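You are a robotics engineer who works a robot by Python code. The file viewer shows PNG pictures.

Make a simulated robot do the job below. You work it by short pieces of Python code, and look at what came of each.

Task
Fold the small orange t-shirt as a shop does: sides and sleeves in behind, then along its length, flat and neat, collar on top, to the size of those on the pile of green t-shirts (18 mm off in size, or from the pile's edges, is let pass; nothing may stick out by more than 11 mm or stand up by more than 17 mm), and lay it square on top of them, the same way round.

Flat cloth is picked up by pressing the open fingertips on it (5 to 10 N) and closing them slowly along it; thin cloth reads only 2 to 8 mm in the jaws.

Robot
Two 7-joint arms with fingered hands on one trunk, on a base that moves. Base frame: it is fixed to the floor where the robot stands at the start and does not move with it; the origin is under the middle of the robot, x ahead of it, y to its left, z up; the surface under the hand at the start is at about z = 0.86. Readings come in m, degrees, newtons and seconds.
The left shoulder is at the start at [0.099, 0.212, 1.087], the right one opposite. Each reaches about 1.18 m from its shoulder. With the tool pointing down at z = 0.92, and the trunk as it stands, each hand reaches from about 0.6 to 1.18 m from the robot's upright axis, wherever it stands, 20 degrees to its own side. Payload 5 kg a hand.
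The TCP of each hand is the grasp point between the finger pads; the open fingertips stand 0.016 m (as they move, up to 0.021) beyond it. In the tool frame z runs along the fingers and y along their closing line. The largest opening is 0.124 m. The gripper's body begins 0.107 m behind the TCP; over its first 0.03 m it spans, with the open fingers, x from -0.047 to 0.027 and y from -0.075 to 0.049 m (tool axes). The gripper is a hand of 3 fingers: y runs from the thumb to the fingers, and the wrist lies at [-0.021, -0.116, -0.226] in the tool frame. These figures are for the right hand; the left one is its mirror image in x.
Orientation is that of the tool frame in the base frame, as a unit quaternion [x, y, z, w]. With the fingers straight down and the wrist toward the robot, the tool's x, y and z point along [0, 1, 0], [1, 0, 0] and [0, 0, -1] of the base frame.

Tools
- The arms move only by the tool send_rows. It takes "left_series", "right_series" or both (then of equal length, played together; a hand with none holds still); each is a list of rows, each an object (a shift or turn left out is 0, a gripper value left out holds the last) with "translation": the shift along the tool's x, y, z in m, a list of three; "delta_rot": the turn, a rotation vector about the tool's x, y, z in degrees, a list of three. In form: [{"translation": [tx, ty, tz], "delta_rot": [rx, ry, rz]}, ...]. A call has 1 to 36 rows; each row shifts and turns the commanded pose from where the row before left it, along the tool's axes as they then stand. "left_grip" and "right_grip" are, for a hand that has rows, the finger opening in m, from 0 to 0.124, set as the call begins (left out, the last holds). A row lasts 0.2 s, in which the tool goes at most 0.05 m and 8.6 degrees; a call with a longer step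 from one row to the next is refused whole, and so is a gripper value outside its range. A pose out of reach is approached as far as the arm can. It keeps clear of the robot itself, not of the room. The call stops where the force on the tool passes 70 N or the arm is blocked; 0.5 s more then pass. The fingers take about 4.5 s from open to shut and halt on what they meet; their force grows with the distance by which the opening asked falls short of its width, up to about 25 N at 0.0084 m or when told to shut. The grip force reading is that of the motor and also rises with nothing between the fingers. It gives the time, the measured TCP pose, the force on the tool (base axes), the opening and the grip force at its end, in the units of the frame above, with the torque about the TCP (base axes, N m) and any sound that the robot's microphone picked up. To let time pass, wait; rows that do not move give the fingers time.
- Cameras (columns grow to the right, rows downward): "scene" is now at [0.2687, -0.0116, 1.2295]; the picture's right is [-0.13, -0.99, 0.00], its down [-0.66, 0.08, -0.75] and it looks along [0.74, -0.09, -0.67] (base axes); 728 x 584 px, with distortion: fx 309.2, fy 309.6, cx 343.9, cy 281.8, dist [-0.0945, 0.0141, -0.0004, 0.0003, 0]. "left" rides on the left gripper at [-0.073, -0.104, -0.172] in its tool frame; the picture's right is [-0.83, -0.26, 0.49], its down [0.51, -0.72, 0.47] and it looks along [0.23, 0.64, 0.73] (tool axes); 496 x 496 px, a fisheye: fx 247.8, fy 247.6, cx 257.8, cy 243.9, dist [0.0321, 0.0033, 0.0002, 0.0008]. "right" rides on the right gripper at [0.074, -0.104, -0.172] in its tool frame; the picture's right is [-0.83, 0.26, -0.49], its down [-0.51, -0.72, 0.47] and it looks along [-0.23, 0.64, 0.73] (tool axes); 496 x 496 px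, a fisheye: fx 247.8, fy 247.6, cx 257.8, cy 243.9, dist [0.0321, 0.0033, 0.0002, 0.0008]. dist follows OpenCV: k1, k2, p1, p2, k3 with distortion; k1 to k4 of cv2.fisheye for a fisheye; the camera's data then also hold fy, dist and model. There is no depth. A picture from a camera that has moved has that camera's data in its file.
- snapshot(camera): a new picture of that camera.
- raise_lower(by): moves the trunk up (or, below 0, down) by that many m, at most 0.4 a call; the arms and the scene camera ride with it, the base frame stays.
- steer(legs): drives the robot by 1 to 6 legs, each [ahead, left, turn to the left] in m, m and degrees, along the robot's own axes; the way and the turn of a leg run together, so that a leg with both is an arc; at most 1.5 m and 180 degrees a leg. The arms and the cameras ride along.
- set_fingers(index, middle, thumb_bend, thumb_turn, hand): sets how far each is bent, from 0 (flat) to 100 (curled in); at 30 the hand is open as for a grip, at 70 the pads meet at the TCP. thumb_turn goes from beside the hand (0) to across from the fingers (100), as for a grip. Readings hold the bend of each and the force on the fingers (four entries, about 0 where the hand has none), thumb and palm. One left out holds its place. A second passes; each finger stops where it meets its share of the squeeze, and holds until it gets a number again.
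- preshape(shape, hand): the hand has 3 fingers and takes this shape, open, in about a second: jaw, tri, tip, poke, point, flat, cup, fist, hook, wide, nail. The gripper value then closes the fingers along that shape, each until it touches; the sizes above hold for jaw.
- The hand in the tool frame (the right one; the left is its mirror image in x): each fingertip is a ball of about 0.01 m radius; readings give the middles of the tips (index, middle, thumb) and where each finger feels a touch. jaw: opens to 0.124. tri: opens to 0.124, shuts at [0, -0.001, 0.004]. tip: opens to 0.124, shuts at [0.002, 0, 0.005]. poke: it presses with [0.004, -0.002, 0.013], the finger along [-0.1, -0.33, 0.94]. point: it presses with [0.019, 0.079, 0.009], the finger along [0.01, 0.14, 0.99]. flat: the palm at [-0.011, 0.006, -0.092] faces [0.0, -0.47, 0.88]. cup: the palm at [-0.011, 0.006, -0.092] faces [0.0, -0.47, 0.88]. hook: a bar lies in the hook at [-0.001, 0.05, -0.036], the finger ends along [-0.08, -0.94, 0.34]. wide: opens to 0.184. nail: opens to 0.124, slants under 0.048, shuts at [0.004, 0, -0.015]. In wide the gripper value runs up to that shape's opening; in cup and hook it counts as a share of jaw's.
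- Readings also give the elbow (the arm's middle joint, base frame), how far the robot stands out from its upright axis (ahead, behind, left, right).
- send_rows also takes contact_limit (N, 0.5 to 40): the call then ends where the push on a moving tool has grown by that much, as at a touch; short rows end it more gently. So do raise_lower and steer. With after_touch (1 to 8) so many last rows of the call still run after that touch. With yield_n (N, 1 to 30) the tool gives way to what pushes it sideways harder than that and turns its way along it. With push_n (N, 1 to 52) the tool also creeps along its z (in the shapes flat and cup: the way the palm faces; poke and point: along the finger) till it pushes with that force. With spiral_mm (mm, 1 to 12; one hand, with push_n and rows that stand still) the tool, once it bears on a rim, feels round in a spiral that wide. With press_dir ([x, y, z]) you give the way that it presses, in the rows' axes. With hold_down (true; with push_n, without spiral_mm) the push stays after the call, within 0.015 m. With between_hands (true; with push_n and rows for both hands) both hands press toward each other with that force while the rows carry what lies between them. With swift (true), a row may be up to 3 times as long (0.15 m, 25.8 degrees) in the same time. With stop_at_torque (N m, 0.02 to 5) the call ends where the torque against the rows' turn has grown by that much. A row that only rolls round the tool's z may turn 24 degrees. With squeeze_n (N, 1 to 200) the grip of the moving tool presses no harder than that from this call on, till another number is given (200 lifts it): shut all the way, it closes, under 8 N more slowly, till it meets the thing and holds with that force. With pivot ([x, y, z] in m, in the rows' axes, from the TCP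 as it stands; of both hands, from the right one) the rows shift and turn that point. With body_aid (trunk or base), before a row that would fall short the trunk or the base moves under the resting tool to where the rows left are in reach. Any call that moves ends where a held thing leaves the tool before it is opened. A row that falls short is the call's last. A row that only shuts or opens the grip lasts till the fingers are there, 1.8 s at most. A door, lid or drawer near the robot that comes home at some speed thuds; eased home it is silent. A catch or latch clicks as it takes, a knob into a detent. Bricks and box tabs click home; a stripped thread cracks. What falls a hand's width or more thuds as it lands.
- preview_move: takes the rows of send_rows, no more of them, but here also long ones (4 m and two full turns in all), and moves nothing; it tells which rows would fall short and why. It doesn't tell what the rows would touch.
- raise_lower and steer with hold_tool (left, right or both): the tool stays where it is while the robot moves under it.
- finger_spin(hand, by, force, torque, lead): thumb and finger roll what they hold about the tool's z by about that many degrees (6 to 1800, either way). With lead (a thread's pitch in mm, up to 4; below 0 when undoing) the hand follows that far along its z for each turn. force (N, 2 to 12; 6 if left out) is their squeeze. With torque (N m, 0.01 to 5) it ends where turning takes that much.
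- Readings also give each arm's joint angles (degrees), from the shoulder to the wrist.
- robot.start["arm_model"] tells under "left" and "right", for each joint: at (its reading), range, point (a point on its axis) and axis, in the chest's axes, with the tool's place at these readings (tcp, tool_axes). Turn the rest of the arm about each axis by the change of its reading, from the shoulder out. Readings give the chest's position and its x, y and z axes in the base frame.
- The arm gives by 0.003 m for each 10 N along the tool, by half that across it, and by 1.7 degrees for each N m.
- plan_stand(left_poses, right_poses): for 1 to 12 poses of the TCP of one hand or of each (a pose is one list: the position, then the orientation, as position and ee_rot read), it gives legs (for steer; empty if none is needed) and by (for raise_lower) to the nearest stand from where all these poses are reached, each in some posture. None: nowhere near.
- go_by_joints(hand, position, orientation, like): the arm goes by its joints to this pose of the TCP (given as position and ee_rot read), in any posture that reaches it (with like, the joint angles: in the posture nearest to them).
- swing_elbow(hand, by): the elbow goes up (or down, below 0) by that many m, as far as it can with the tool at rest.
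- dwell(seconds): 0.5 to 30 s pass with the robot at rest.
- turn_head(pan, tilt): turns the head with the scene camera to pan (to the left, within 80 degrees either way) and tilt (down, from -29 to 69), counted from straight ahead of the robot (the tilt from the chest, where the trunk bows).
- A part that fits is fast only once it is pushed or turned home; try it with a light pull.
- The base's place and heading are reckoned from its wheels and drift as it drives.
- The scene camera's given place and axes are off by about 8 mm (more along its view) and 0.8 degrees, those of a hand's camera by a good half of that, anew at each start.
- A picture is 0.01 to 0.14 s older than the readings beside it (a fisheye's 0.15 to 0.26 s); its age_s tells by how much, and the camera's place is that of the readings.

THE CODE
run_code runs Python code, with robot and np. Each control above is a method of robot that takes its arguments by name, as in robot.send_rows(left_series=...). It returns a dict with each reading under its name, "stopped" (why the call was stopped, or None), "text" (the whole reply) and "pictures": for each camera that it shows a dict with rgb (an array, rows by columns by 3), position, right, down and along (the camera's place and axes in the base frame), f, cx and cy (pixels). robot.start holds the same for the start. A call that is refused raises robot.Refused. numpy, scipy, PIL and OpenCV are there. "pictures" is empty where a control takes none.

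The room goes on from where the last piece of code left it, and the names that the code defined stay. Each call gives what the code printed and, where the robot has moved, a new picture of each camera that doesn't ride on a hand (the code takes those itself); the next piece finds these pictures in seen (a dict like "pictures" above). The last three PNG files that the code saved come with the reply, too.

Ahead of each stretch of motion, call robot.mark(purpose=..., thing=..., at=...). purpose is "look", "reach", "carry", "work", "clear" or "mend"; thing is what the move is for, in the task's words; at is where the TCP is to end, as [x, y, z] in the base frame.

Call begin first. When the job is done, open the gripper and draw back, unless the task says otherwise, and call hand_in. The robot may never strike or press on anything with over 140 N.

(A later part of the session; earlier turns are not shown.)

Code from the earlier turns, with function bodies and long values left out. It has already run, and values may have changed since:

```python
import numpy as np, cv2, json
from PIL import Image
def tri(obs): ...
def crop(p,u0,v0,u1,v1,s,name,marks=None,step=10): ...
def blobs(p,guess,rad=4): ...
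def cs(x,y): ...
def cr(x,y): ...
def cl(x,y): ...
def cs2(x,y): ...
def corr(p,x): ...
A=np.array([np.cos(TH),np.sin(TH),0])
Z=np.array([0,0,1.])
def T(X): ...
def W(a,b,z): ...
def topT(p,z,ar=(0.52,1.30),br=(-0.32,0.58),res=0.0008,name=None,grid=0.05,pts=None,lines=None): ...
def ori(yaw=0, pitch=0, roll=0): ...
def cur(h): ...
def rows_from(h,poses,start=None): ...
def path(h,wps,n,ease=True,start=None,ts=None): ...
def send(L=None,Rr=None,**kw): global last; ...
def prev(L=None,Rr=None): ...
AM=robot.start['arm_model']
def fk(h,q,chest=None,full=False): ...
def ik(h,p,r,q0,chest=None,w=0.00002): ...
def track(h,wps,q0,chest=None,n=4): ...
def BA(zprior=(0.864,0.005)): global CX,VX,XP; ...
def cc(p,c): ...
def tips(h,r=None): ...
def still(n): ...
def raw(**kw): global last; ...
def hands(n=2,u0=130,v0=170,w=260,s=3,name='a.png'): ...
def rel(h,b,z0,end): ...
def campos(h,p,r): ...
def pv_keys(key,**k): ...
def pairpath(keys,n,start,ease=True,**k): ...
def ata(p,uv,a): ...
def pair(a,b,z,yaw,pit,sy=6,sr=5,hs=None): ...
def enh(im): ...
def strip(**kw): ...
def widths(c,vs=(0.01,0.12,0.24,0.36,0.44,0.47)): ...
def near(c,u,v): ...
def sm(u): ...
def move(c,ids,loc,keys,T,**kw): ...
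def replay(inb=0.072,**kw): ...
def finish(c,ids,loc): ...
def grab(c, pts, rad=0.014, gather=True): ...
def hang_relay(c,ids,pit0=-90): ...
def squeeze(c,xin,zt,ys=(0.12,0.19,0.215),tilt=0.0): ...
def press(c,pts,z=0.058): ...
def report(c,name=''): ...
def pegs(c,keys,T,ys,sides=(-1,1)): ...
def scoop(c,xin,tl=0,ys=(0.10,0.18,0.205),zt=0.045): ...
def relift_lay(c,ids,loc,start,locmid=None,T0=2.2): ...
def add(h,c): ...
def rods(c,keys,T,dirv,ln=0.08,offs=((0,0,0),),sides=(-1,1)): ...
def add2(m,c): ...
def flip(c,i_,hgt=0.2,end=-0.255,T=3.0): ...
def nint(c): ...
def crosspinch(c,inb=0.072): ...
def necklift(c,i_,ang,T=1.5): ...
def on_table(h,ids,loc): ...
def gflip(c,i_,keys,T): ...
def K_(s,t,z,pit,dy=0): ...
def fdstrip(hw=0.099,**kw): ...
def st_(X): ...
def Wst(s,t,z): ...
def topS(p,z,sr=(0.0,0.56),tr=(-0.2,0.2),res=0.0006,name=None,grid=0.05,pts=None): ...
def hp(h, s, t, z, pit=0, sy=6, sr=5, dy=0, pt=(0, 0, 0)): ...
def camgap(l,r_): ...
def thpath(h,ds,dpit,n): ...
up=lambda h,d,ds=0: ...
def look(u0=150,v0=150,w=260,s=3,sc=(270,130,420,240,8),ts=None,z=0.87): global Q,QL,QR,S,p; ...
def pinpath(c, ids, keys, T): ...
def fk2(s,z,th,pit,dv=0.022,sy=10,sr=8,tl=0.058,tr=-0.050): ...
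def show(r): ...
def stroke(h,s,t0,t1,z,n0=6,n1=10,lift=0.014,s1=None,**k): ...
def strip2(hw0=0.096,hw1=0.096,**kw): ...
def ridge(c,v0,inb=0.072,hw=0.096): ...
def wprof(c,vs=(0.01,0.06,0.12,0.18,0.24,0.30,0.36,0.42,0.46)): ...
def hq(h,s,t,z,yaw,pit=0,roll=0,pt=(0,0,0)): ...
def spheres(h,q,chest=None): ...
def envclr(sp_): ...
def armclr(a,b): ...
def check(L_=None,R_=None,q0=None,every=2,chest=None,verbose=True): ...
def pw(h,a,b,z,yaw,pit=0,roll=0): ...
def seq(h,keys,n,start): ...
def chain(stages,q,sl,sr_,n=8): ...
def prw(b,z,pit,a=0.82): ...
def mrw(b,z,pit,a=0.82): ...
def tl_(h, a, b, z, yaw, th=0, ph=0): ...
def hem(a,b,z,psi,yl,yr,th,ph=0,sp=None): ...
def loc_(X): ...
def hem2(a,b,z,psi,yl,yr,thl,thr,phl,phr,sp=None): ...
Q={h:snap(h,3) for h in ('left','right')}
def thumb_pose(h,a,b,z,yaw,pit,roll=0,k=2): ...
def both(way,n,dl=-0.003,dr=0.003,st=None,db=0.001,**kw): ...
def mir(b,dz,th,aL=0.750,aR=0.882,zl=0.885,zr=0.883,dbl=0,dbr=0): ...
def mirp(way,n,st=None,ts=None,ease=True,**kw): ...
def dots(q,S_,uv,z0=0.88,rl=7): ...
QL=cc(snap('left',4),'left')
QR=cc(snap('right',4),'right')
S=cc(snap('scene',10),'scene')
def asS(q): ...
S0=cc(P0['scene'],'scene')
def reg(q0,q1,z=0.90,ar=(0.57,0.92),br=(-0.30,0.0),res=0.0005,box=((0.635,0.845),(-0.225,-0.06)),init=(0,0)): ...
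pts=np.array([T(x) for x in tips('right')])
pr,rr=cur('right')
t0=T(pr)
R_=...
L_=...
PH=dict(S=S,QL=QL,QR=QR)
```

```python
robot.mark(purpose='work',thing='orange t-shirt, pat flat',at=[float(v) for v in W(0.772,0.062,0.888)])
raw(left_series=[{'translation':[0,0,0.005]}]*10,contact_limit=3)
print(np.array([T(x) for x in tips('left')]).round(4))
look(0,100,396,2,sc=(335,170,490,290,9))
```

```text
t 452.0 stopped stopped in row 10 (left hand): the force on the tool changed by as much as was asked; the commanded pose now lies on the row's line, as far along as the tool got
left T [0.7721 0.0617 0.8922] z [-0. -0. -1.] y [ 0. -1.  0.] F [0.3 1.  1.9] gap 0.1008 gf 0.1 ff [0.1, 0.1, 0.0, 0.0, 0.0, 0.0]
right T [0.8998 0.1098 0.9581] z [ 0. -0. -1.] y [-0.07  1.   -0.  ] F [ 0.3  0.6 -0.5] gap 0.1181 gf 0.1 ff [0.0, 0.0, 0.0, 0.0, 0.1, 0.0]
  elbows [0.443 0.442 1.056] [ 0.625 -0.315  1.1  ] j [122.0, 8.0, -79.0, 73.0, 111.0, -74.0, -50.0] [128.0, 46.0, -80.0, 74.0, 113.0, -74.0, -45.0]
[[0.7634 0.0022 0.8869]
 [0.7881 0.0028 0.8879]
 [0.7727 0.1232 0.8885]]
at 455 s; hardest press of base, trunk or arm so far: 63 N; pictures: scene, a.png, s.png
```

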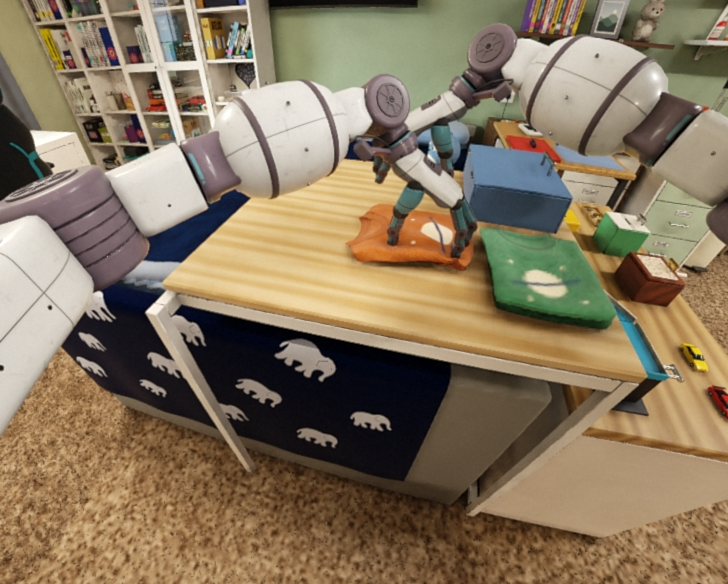

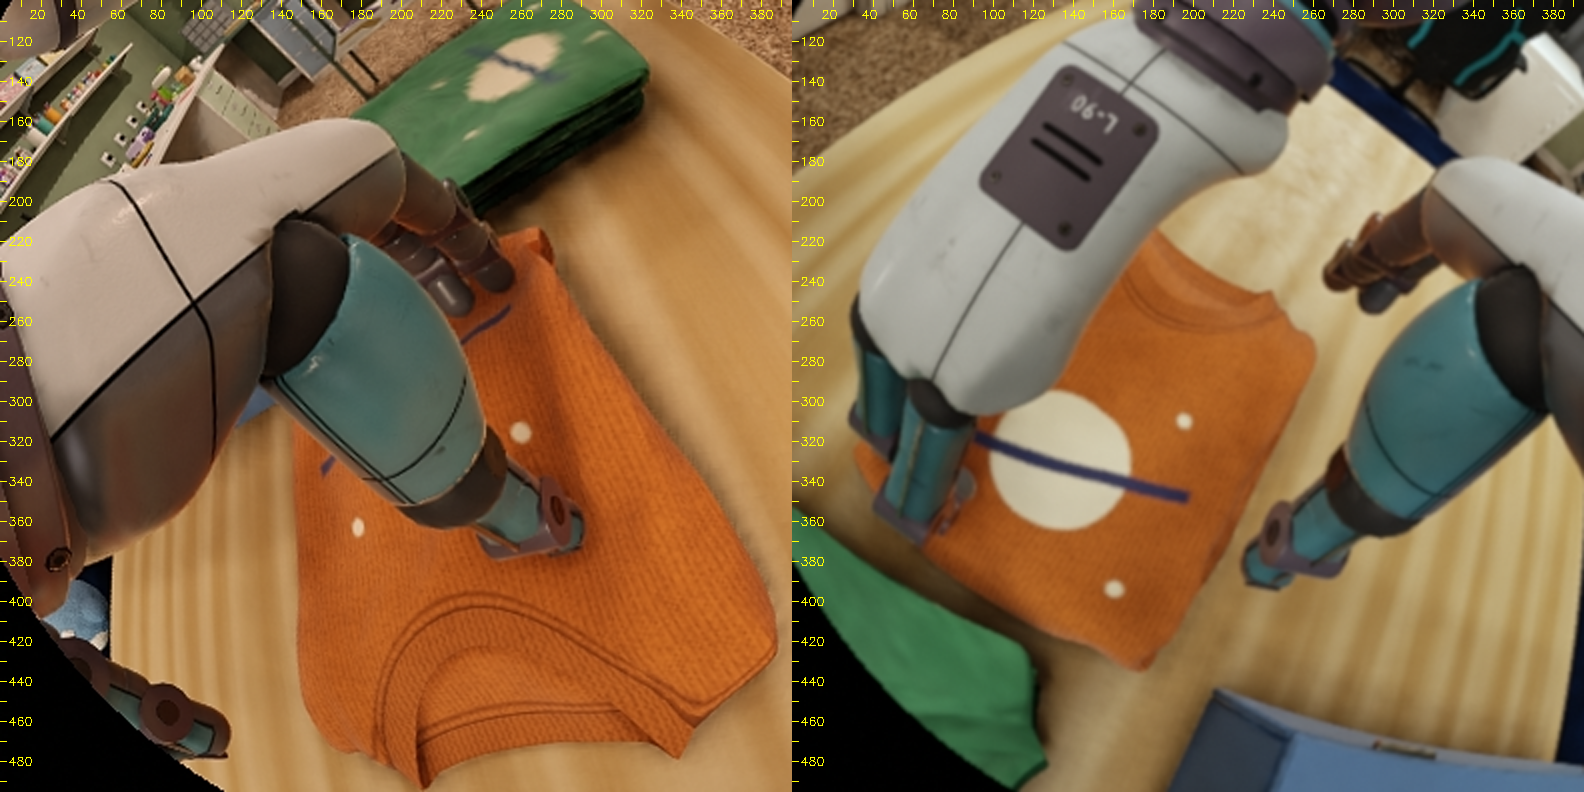

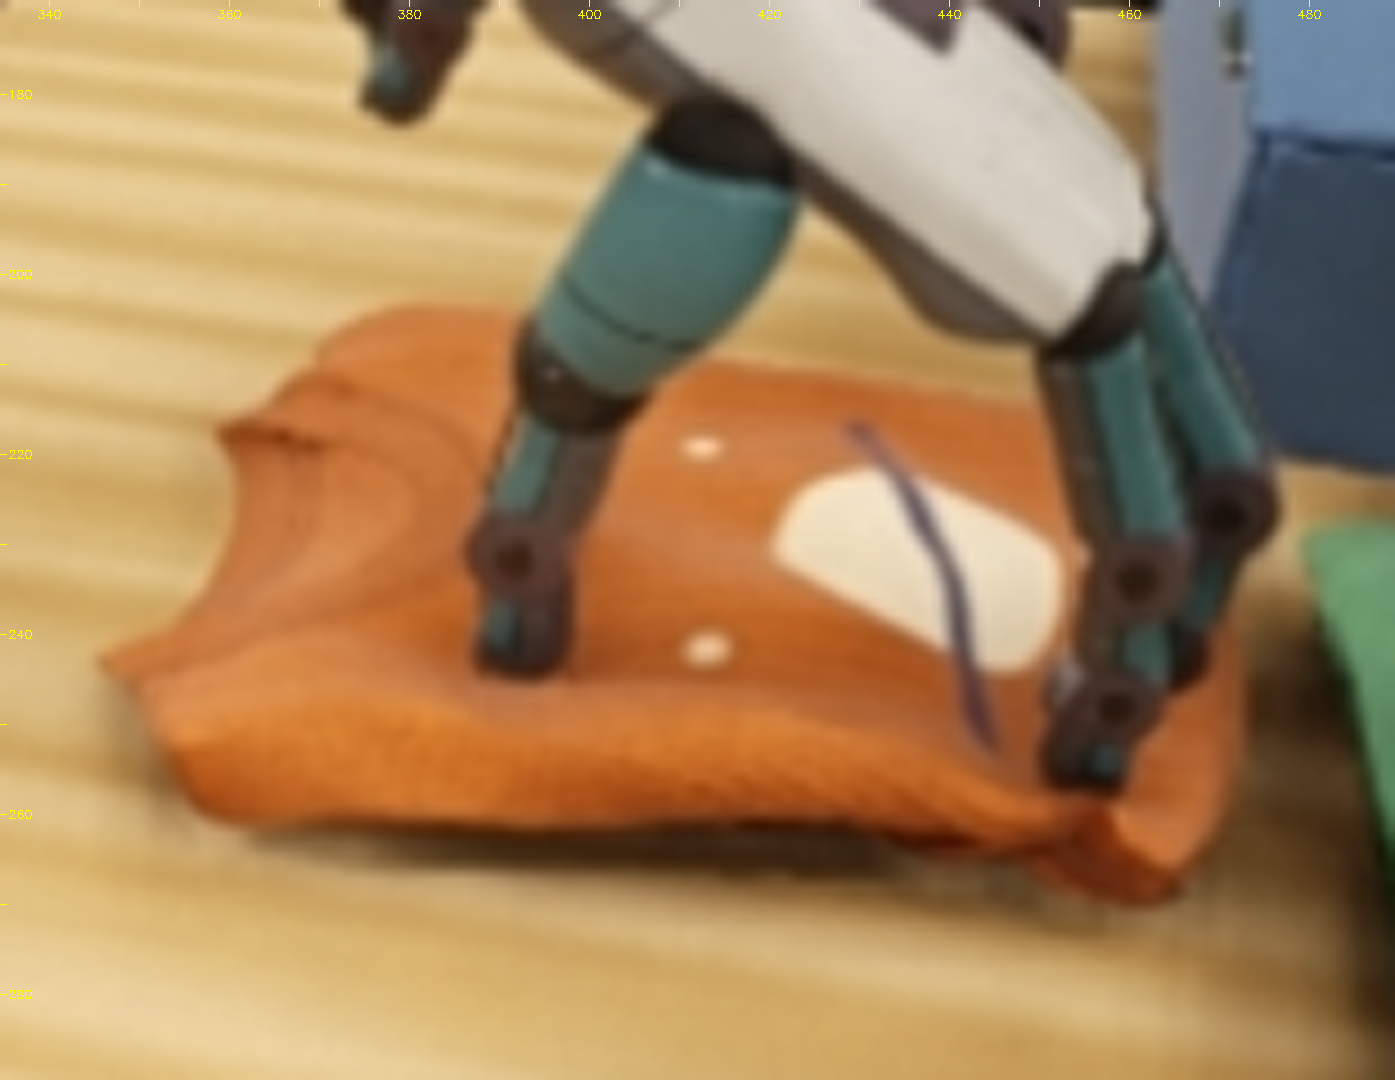

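```python
raw(left_series=still(4),push_n=5)
print(np.array([T(x) for x in tips('left')]).round(4))
send(path('left',[tl_('left',0.768,0.066,0.935,-90)],6))
look(0,100,396,2,sc=(335,170,490,290,9))
def dots(q,g,rad): return blobs(q,g,rad)
```

```text
t 458.4 stopped None
left T [0.7724 0.0612 0.8901] z [ 0. -0. -1.] y [ 0. -1.  0.] F [ 0.5 -0.7  2.9] gap 0.0922 gf 0.9 ff [0.0, 0.0, 0.1, 0.0, 0.1, 0.0]
right T [0.8996 0.1097 0.9584] z [ 0. -0. -1.] y [-0.07  1.   -0.  ] F [ 0.3  0.6 -0.8] gap 0.1181 gf 0.1 ff [0.0, 0.1, 0.1, 0.1, 0.0, 0.0]
  elbows [0.443 0.441 1.054] [ 0.625 -0.315  1.1  ] j [122.0, 8.0, -79.0, 72.0, 110.0, -74.0, -50.0] [128.0, 46.0, -80.0, 74.0, 113.0, -74.0, -45.0]
[[0.7633 0.0072 0.8844]
 [0.7891 0.0048 0.8848]
 [0.7725 0.1166 0.8858]]
t 459.8 stopped stopped in row 5 (left hand): the held thing left the tool; the commanded pose is now the measured one
left T [0.7694 0.0654 0.922 ] z [ 0. -0. -1.] y [ 0. -1.  0.] F [ 0.6  0.3 -0.2] gap 0.1005 gf 0.0 ff [0.0, 0.0, 0.1, 0.0, 0.0, 0.1]
right T [0.8998 0.1099 0.9583] z [ 0. -0. -1.] y [-0.07  1.   -0.  ] F [ 0.4  0.5 -0.7] gap 0.1181 gf 0.0 ff [0.1, 0.1, 0.0, 0.0, 0.0, 0.0]
  elbows [0.443 0.444 1.068] [ 0.625 -0.315  1.1  ] j [123.0, 8.0, -77.0, 73.0, 111.0, -76.0, -49.0] [128.0, 46.0, -80.0, 74.0, 113.0, -74.0, -45.0]
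at 462 s; hardest press of base, trunk or arm so far: 63 N; pictures: scene, a.png, s.png
```

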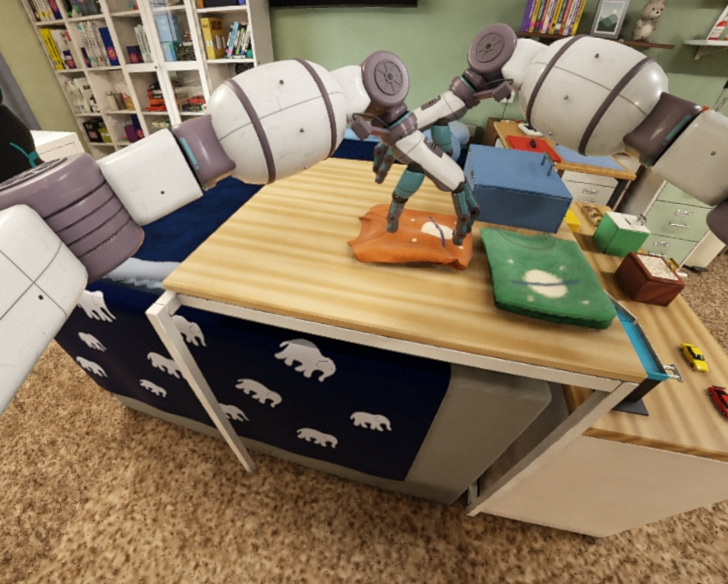

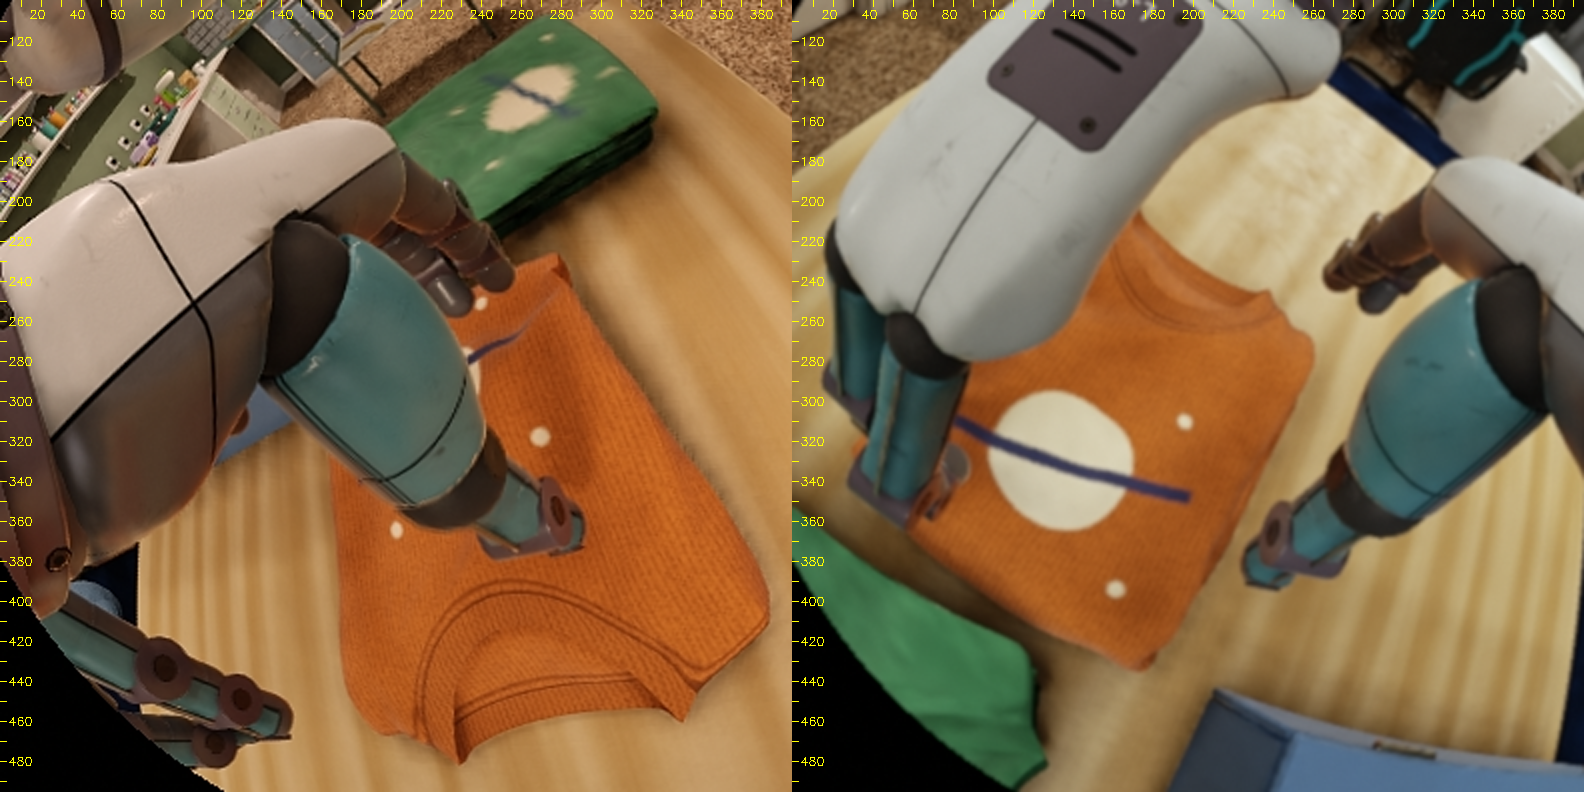

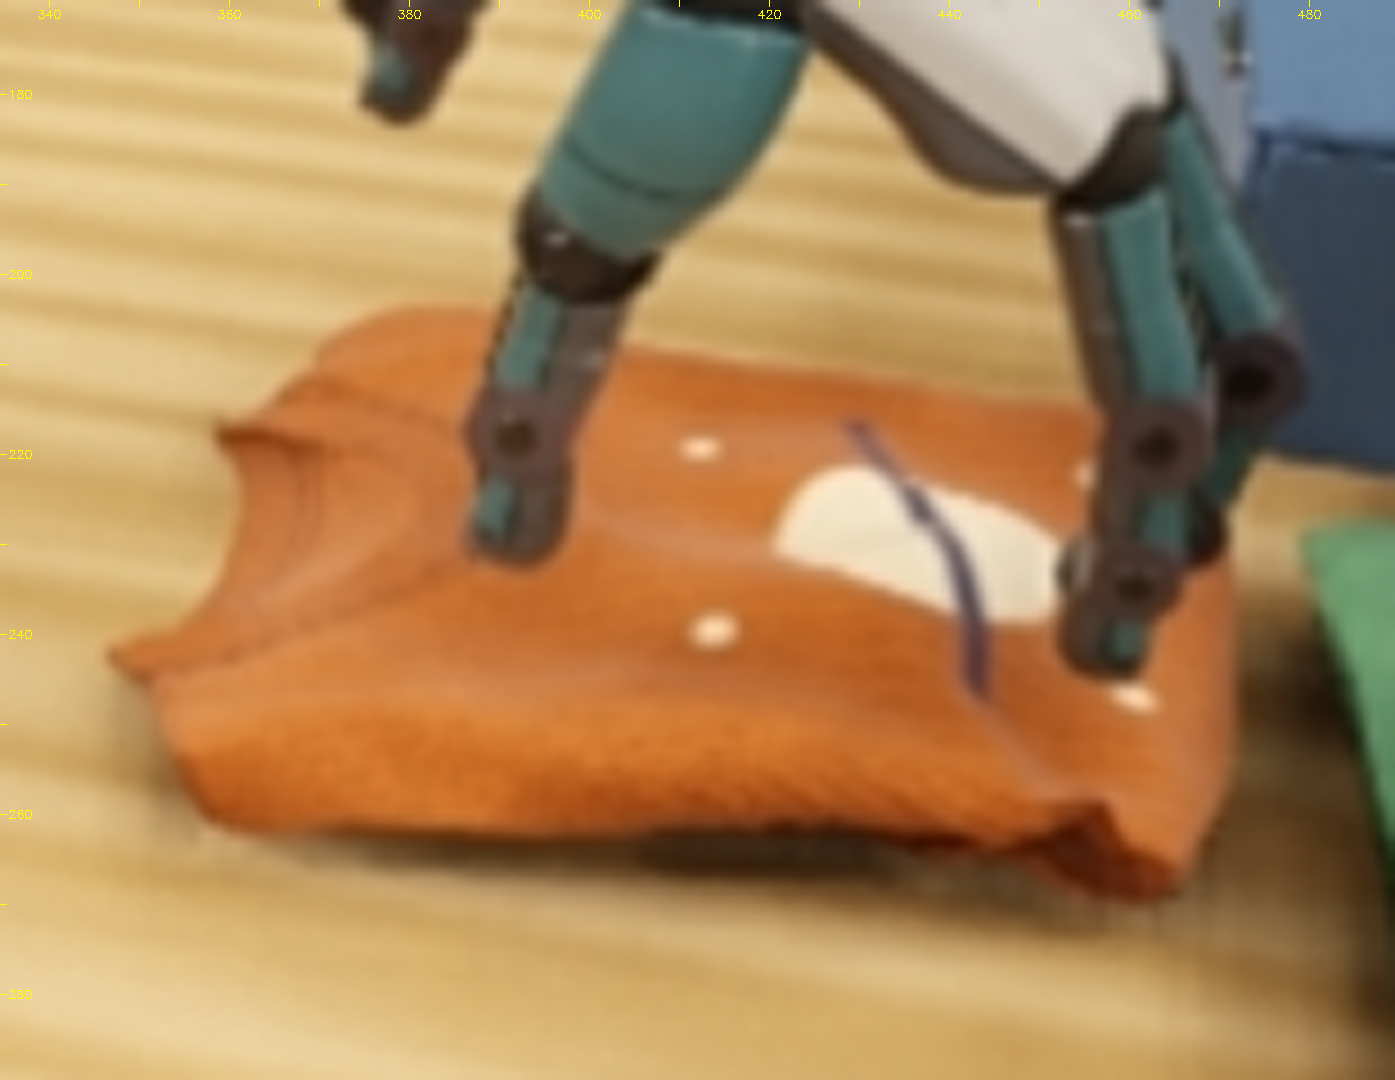

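```python
def tri_b(name,obs):
    o=[(q,blobs(q,[uv],r)[0] if r else uv) for q,uv,r in obs]
    X,e=tri(o); print(name,T(X).round(4),[x.tolist() for x in e]); return T(X)
tri_b('dotN',[(S,(414,239.5),3),(QL,(270,317.5),7)])
tri_b('dotF',[(S,(412.3,219.3),3),(QL,(198,364),6),(QR,(196,310),6)])
tri_b('dotN2',[(S,(460.3,247),3),(QL,(240,250),4)])
tri_b('dotF2 (prev)',[(PH['S'],(455.2,222.5),3),(PH['QR'],(162.5,393),6)])
tri_b('dotN prev',[(PH['S'],(413,236.7),3),(PH['QL'],(272.5,323),7)])
crop(Q['left'],150,200,410,496,5,'a.png');
```

```text
dotN [0.7732 0.0839 0.8953] [[0.3, -0.1], [0.5, 0.5]]
dotF [0.8657 0.0953 0.8888] [[-0.3, -0.8], [0.7, 0.9], [-1.4, 1.4]]
dotN2 [ 0.7853 -0.0072  0.887 ] [[0.3, -0.2], [0.5, 0.4]]
dotF2 (prev) [0.8738 0.0043 0.8904] [[-1.0, -0.3], [-1.3, 1.8]]
dotN prev [0.7751 0.0862 0.9008] [[0.2, -0.1], [0.4, 0.4]]
at 462 s; hardest press of base, trunk or arm so far: 63 N; pictures: a.png
```

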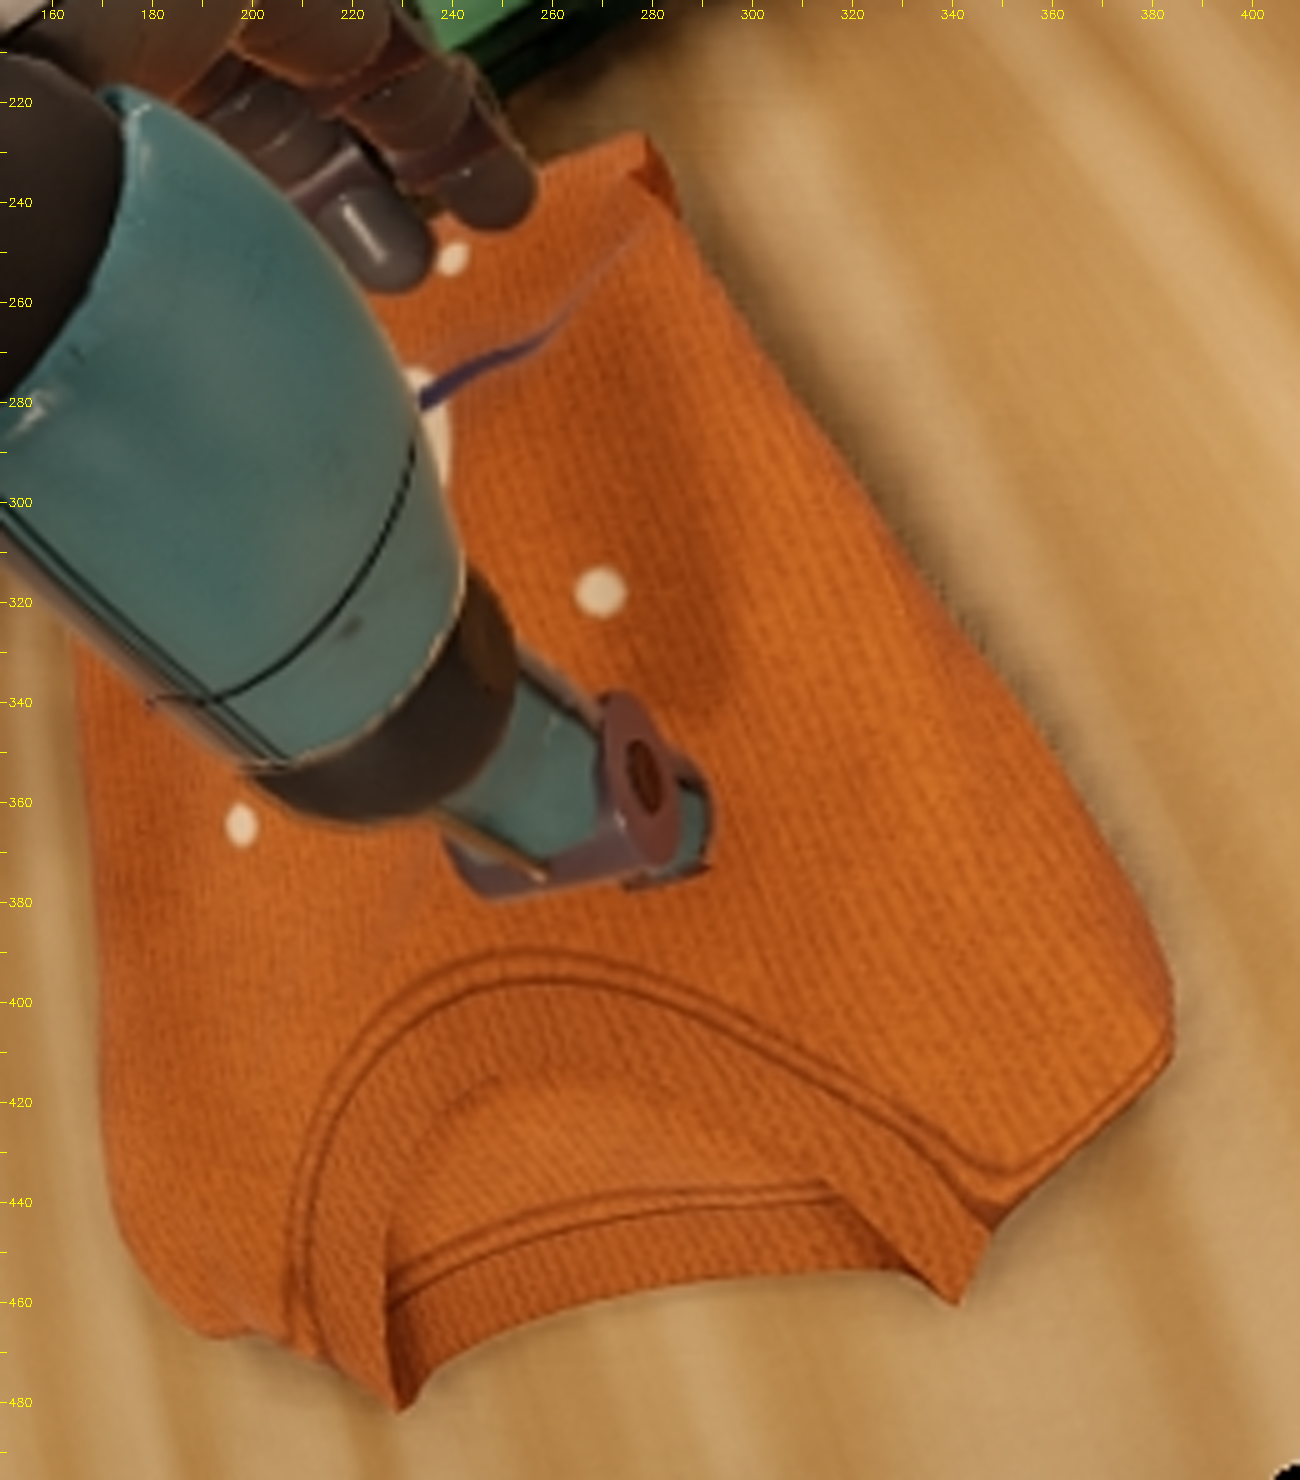

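```python
im=topT(S0,0.868,(0.55,1.25),(-0.1,0.55),0.0007,'t.png',grid=0.05)
Image.fromarray(np.hstack([topT(q,0.885,(0.68,0.95),(-0.06,0.25),0.0005,None,grid=0.02) for q in (QL,QR,S)])).save('b.png')
```

```text
at 462 s; hardest press of base, trunk or arm so far: 63 N; pictures: t.png, b.png
```

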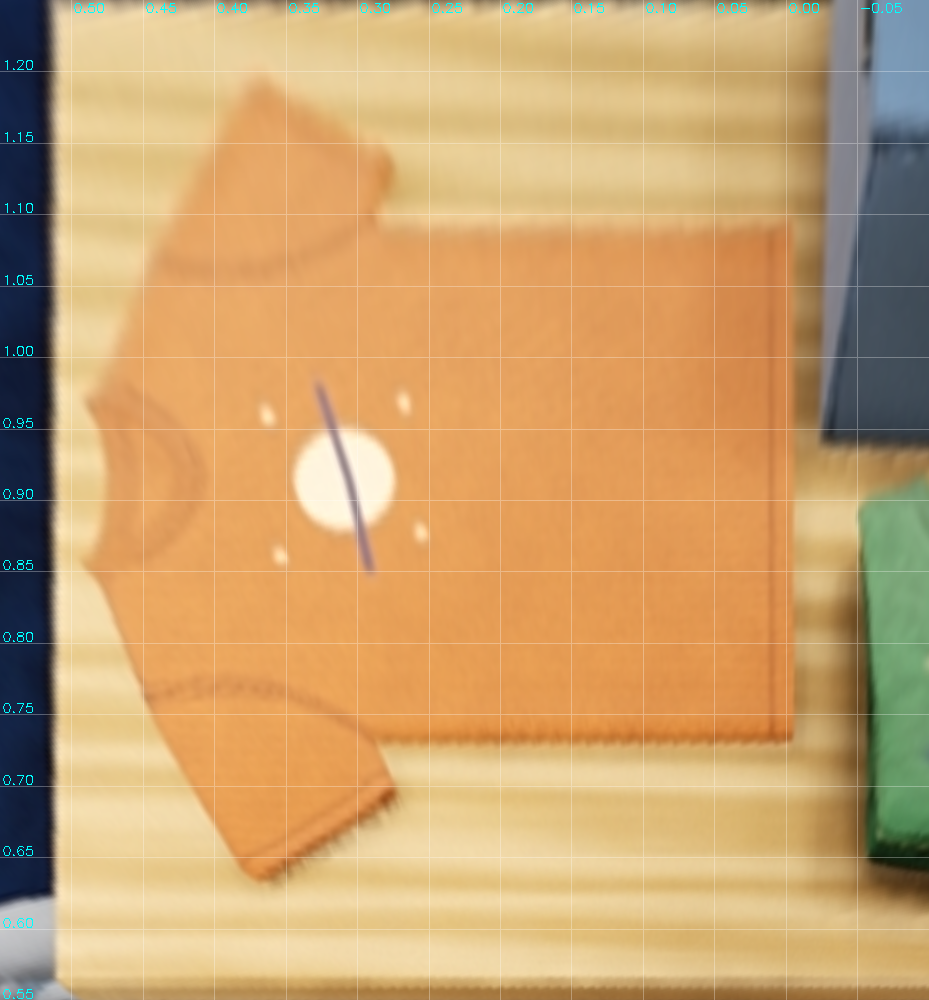

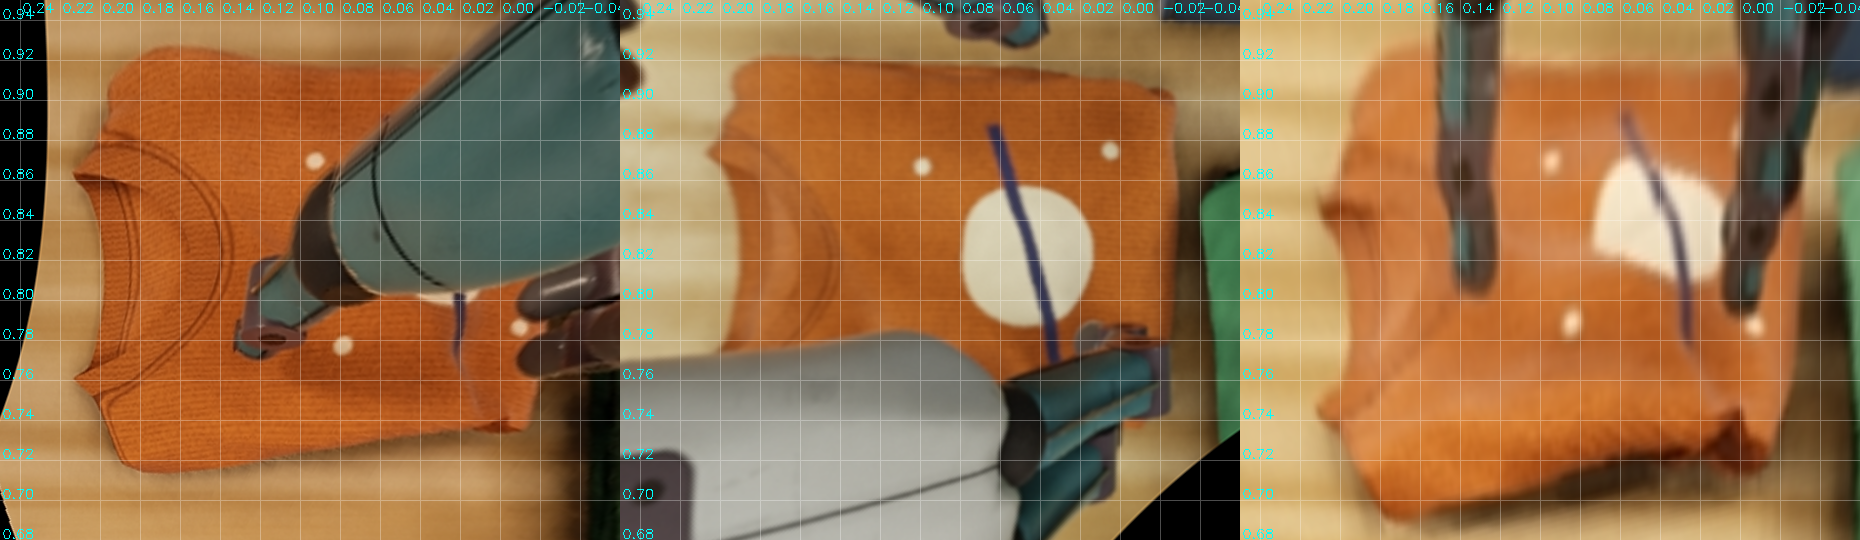

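```python
KP=dict(sy=7,sr=6.5,hs=0.0655)
gl,gr=pair(0.8235,0.135,0.925,90,0,**KP)
print(camgap(gl,gr))
L_=path('left',[tl_('left',0.755,0.085,0.95,-72),tl_('left',0.735,0.125,0.96,0),(gl[0]+Z*0.015-A*0.008,ori(70,0,-5)),gl],26)
R_=path('right',[gr],26)
q1=check(L_,R_,every=1); prev(L_,R_)
print(min(camgap(l,r_) for l,r_ in zip(L_,R_)))
# carry
st=(0.8235,0.135,0.89,90,0)
keys=[(0.8235,0.12,0.97,90,0),(0.82,0.08,1.06,84,0),(0.76,-0.05,1.085,40,0),(0.68,-0.143,1.07,2,0),(0.70,-0.143,1.02,2,5),(0.76,-0.142,0.965,2,15),(0.795,-0.141,0.93,2,10)]
L2,R2=pairpath(keys,36,st,**KP)
q=q1
for i in range(0,36,4):
    q=check(L2[i:i+4],R2[i:i+4],q0=q)
    print('   elbows',[T(fk(h,q[h],None,True)[2][3]).round(3).tolist() for h in q])
print(AM['right']['range'])
```

```text
0.05037933445573399
check {'arm': (0.007, 'cam-cam', 25), 'left': (0.111, 'thumb-table', 0), 'right': (0.096, 'thumb-box', 6)} ikerr 0.0 q [148.0, -0.0, -108.0, 87.0, 87.0, -100.0, 144.0] [125.0, 41.0, -80.0, 69.0, 117.0, -77.0, -47.0]
every row is in reach
left fingertips at the last pose, as now bent (base frame): [[0.79, -0.114, 0.924], [0.768, -0.102, 0.921], [0.724, -0.215, 0.924]]
right fingertips at the last pose, as now bent (base frame): [[0.885, -0.14, 0.919], [0.907, -0.145, 0.915], [0.855, -0.281, 0.92]]
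0.050379334455733865
check {'arm': (0.007, 'cam-cam', 0), 'left': (0.092, 'thumb-table', 0), 'right': (0.086, 'thumb-table', 0)} ikerr 0.0 q [152.0, -2.0, -109.0, 85.0, 91.0, -100.0, 143.0] [127.0, 42.0, -79.0, 68.0, 118.0, -80.0, -46.0]
   elbows [[0.431, 0.353, 1.286], [0.634, -0.288, 1.1]]
check {'arm': (0.007, 'cam-cam', 0), 'left': (0.163, 'thumb-pile', 0), 'right': (0.116, 'thumb-box', 0)} ikerr 0.0 q [158.0, -3.0, -105.0, 82.0, 94.0, -103.0, 135.0] [133.0, 45.0, -78.0, 69.0, 119.0, -84.0, -41.0]
   elbows [[0.413, 0.334, 1.328], [0.624, -0.311, 1.138]]
check {'arm': (0.007, 'cam-cam', 0), 'left': (0.221, 'thumb-pile', 0), 'right': (0.162, 'thumb-box', 0)} ikerr 0.0 q [157.0, -2.0, -99.0, 85.0, 89.0, -102.0, 127.0] [136.0, 54.0, -79.0, 79.0, 116.0, -80.0, -28.0]
   elbows [[0.413, 0.341, 1.325], [0.591, -0.386, 1.142]]
check {'arm': (0.007, 'cam-cam', 3), 'left': (0.23, 'thumb-pile', 0), 'right': (0.184, 'thumb-box', 0)} ikerr 0.0 q [155.0, 1.0, -93.0, 92.0, 82.0, -95.0, 112.0] [139.0, 69.0, -80.0, 96.0, 106.0, -75.0, -3.0]
   elbows [[0.411, 0.369, 1.314], [0.52, -0.485, 1.137]]
check {'arm': (0.007, 'cam-cam', 3), 'left': (0.232, 'thumb-pile', 3), 'right': (0.221, 'hand-box', 0)} ikerr 0.0 q [153.0, 3.0, -89.0, 98.0, 79.0, -85.0, 96.0] [142.0, 82.0, -79.0, 113.0, 95.0, -77.0, 23.0]
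   elbows [[0.411, 0.389, 1.301], [0.436, -0.557, 1.119]]
check {'arm': (0.007, 'cam-cam', 3), 'left': (0.224, 'thumb-pile', 3), 'right': (0.218, 'thumb-pile', 3)} ikerr 0.0 q [149.0, 4.0, -86.0, 100.0, 80.0, -75.0, 78.0] [144.0, 93.0, -77.0, 127.0, 86.0, -85.0, 47.0]
   elbows [[0.42, 0.397, 1.277], [0.361, -0.599, 1.096]]
check {'arm': (0.007, 'cam-cam', 0), 'left': (0.16, 'thumb-pile', 3), 'right': (0.154, 'thumb-pile', 3)} ikerr 0.0 q [146.0, 4.0, -91.0, 103.0, 68.0, -70.0, 82.0] [141.0, 97.0, -82.0, 132.0, 75.0, -75.0, 50.0]
   elbows [[0.432, 0.4, 1.246], [0.328, -0.612, 1.083]]
check {'arm': (0.007, 'cam-cam', 3), 'left': (0.103, 'thumb-pile', 3), 'right': (0.097, 'thumb-pile', 3)} ikerr 0.0 q [142.0, 2.0, -96.0, 102.0, 53.0, -66.0, 87.0] [136.0, 98.0, -89.0, 131.0, 59.0, -61.0, 55.0]
   elbows [[0.446, 0.394, 1.212], [0.323, -0.614, 1.08]]
check {'arm': (0.007, 'cam-cam', 2), 'left': (0.07, 'thumb-pile', 3), 'right': (0.064, 'thumb-pile', 3)} ikerr 0.0 q [139.0, 0.0, -97.0, 93.0, 57.0, -62.0, 81.0] [134.0, 94.0, -92.0, 124.0, 61.0, -59.0, 53.0]
   elbows [[0.458, 0.378, 1.186], [0.359, -0.6, 1.085]]
[[-66.0, 170.0], [-23.0, 147.0], [-147.0, 147.0], [2.0, 144.0], [-164.0, 164.0], [-115.0, 115.0], [-172.0, 172.0]]
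at 464 s; hardest press of base, trunk or arm so far: 63 N; pictures: scene
```

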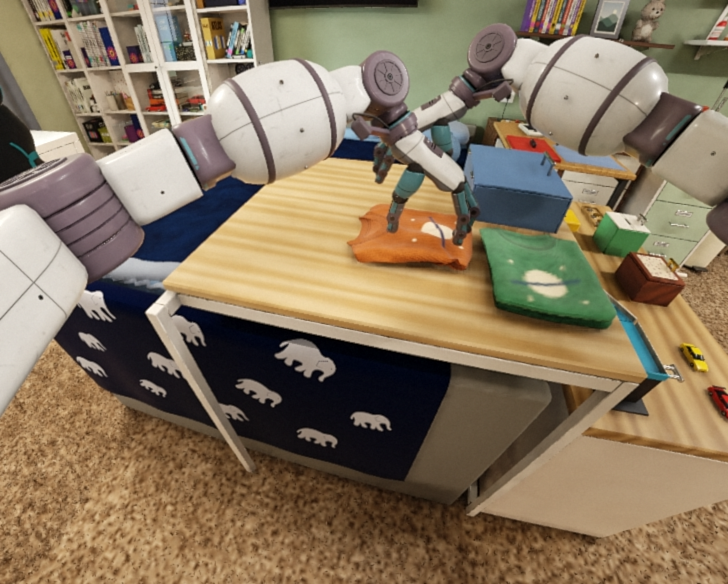

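```python
robot.mark(purpose='reach',thing='folded orange t-shirt at its shoulders',at=[float(v) for v in W(0.758,0.135,0.89)])
send(L_,R_,left_grip=0.056,right_grip=0.056)
for h in ('left','right'): print(np.array([T(x) for x in tips(h)]).round(4))
look(0,100,396,2,sc=(335,170,490,290,9))
pts=np.array([T(x) for h in ('left','right') for x in tips(h)])
Image.fromarray(np.hstack([topT(q,0.882,(0.68,0.95),(-0.06,0.25),0.0005,None,grid=0.02,pts=pts) for q in (QL,QR,S)])).save('b.png')
```

```text
Traceback (most recent call last):
  File "code210", line 2, in <module>
    send(L_,R_,left_grip=0.056,right_grip=0.056)
    ~~~~^^^^^^^^^^^^^^^^^^^^^^^^^^^^^^^^^^^^^^^^
  File "code6", line 36, in send
    r=robot.send_rows(**kw); last=r; show(r); return r
Refused: row 15 steps farther than a row can; nothing moved
at 465 s; hardest press of base, trunk or arm so far: 63 N; pictures: scene
```

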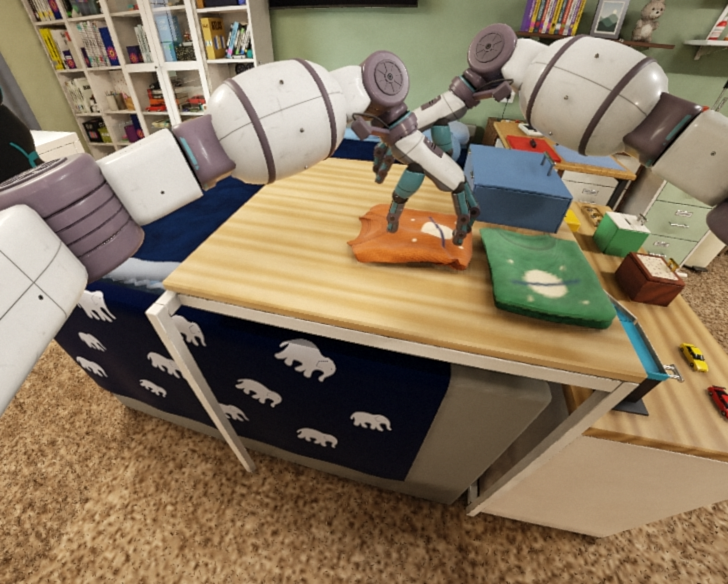

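```python
L_=path('left',[tl_('left',0.755,0.085,0.95,-72),tl_('left',0.735,0.125,0.96,0),(gl[0]+Z*0.015-A*0.008,ori(70,0,-5)),gl],31)
R_=path('right',[gr],31)
print(max(np.linalg.norm(r['delta_rot']) for r in rows_from('left',L_)))
send(L_,R_,left_grip=0.056,right_grip=0.056)
for h in ('left','right'): print(np.array([T(x) for x in tips(h)]).round(4))
look(0,100,396,2,sc=(335,170,490,290,9))
pts=np.array([T(x) for h in ('left','right') for x in tips(h)])
Image.fromarray(np.hstack([topT(q,0.882,(0.68,0.95),(-0.06,0.25),0.0005,None,grid=0.02,pts=pts) for q in (QL,QR,S)])).save('b.png')
```

```text
7.572122162028834
t 473.4 stopped None
left T [0.758  0.135  0.9277] z [ 0.11 -0.01 -0.99] y [0.12 0.99 0.  ] F [ 0.6  0.6 -0.1] gap 0.0557 gf 0.1 ff [0.0, 0.0, 0.0, 0.0, 0.0, 0.0]
right T [0.8893 0.1344 0.9215] z [-0.11 -0.02 -0.99] y [-0.12  0.99 -0.  ] F [ 0.7  0.4 -0.7] gap 0.0544 gf 0.0 ff [0.0, 0.0, 0.0, 0.0, 0.0, 0.0]
  elbows [0.445 0.381 1.23 ] [ 0.636 -0.28   1.081] j [145.0, 1.0, -104.0, 86.0, 83.0, -104.0, 144.0] [125.0, 41.0, -79.0, 68.0, 116.0, -78.0, -47.0]
[[0.7724 0.1713 0.9233]
 [0.7475 0.1746 0.9208]
 [0.7532 0.0963 0.9236]]
[[0.8769 0.17   0.917 ]
 [0.8989 0.1727 0.9148]
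 [0.8932 0.0972 0.9176]]
at 473 s; hardest press of base, trunk or arm so far: 63 N; pictures: scene, a.png, s.png, b.png
```

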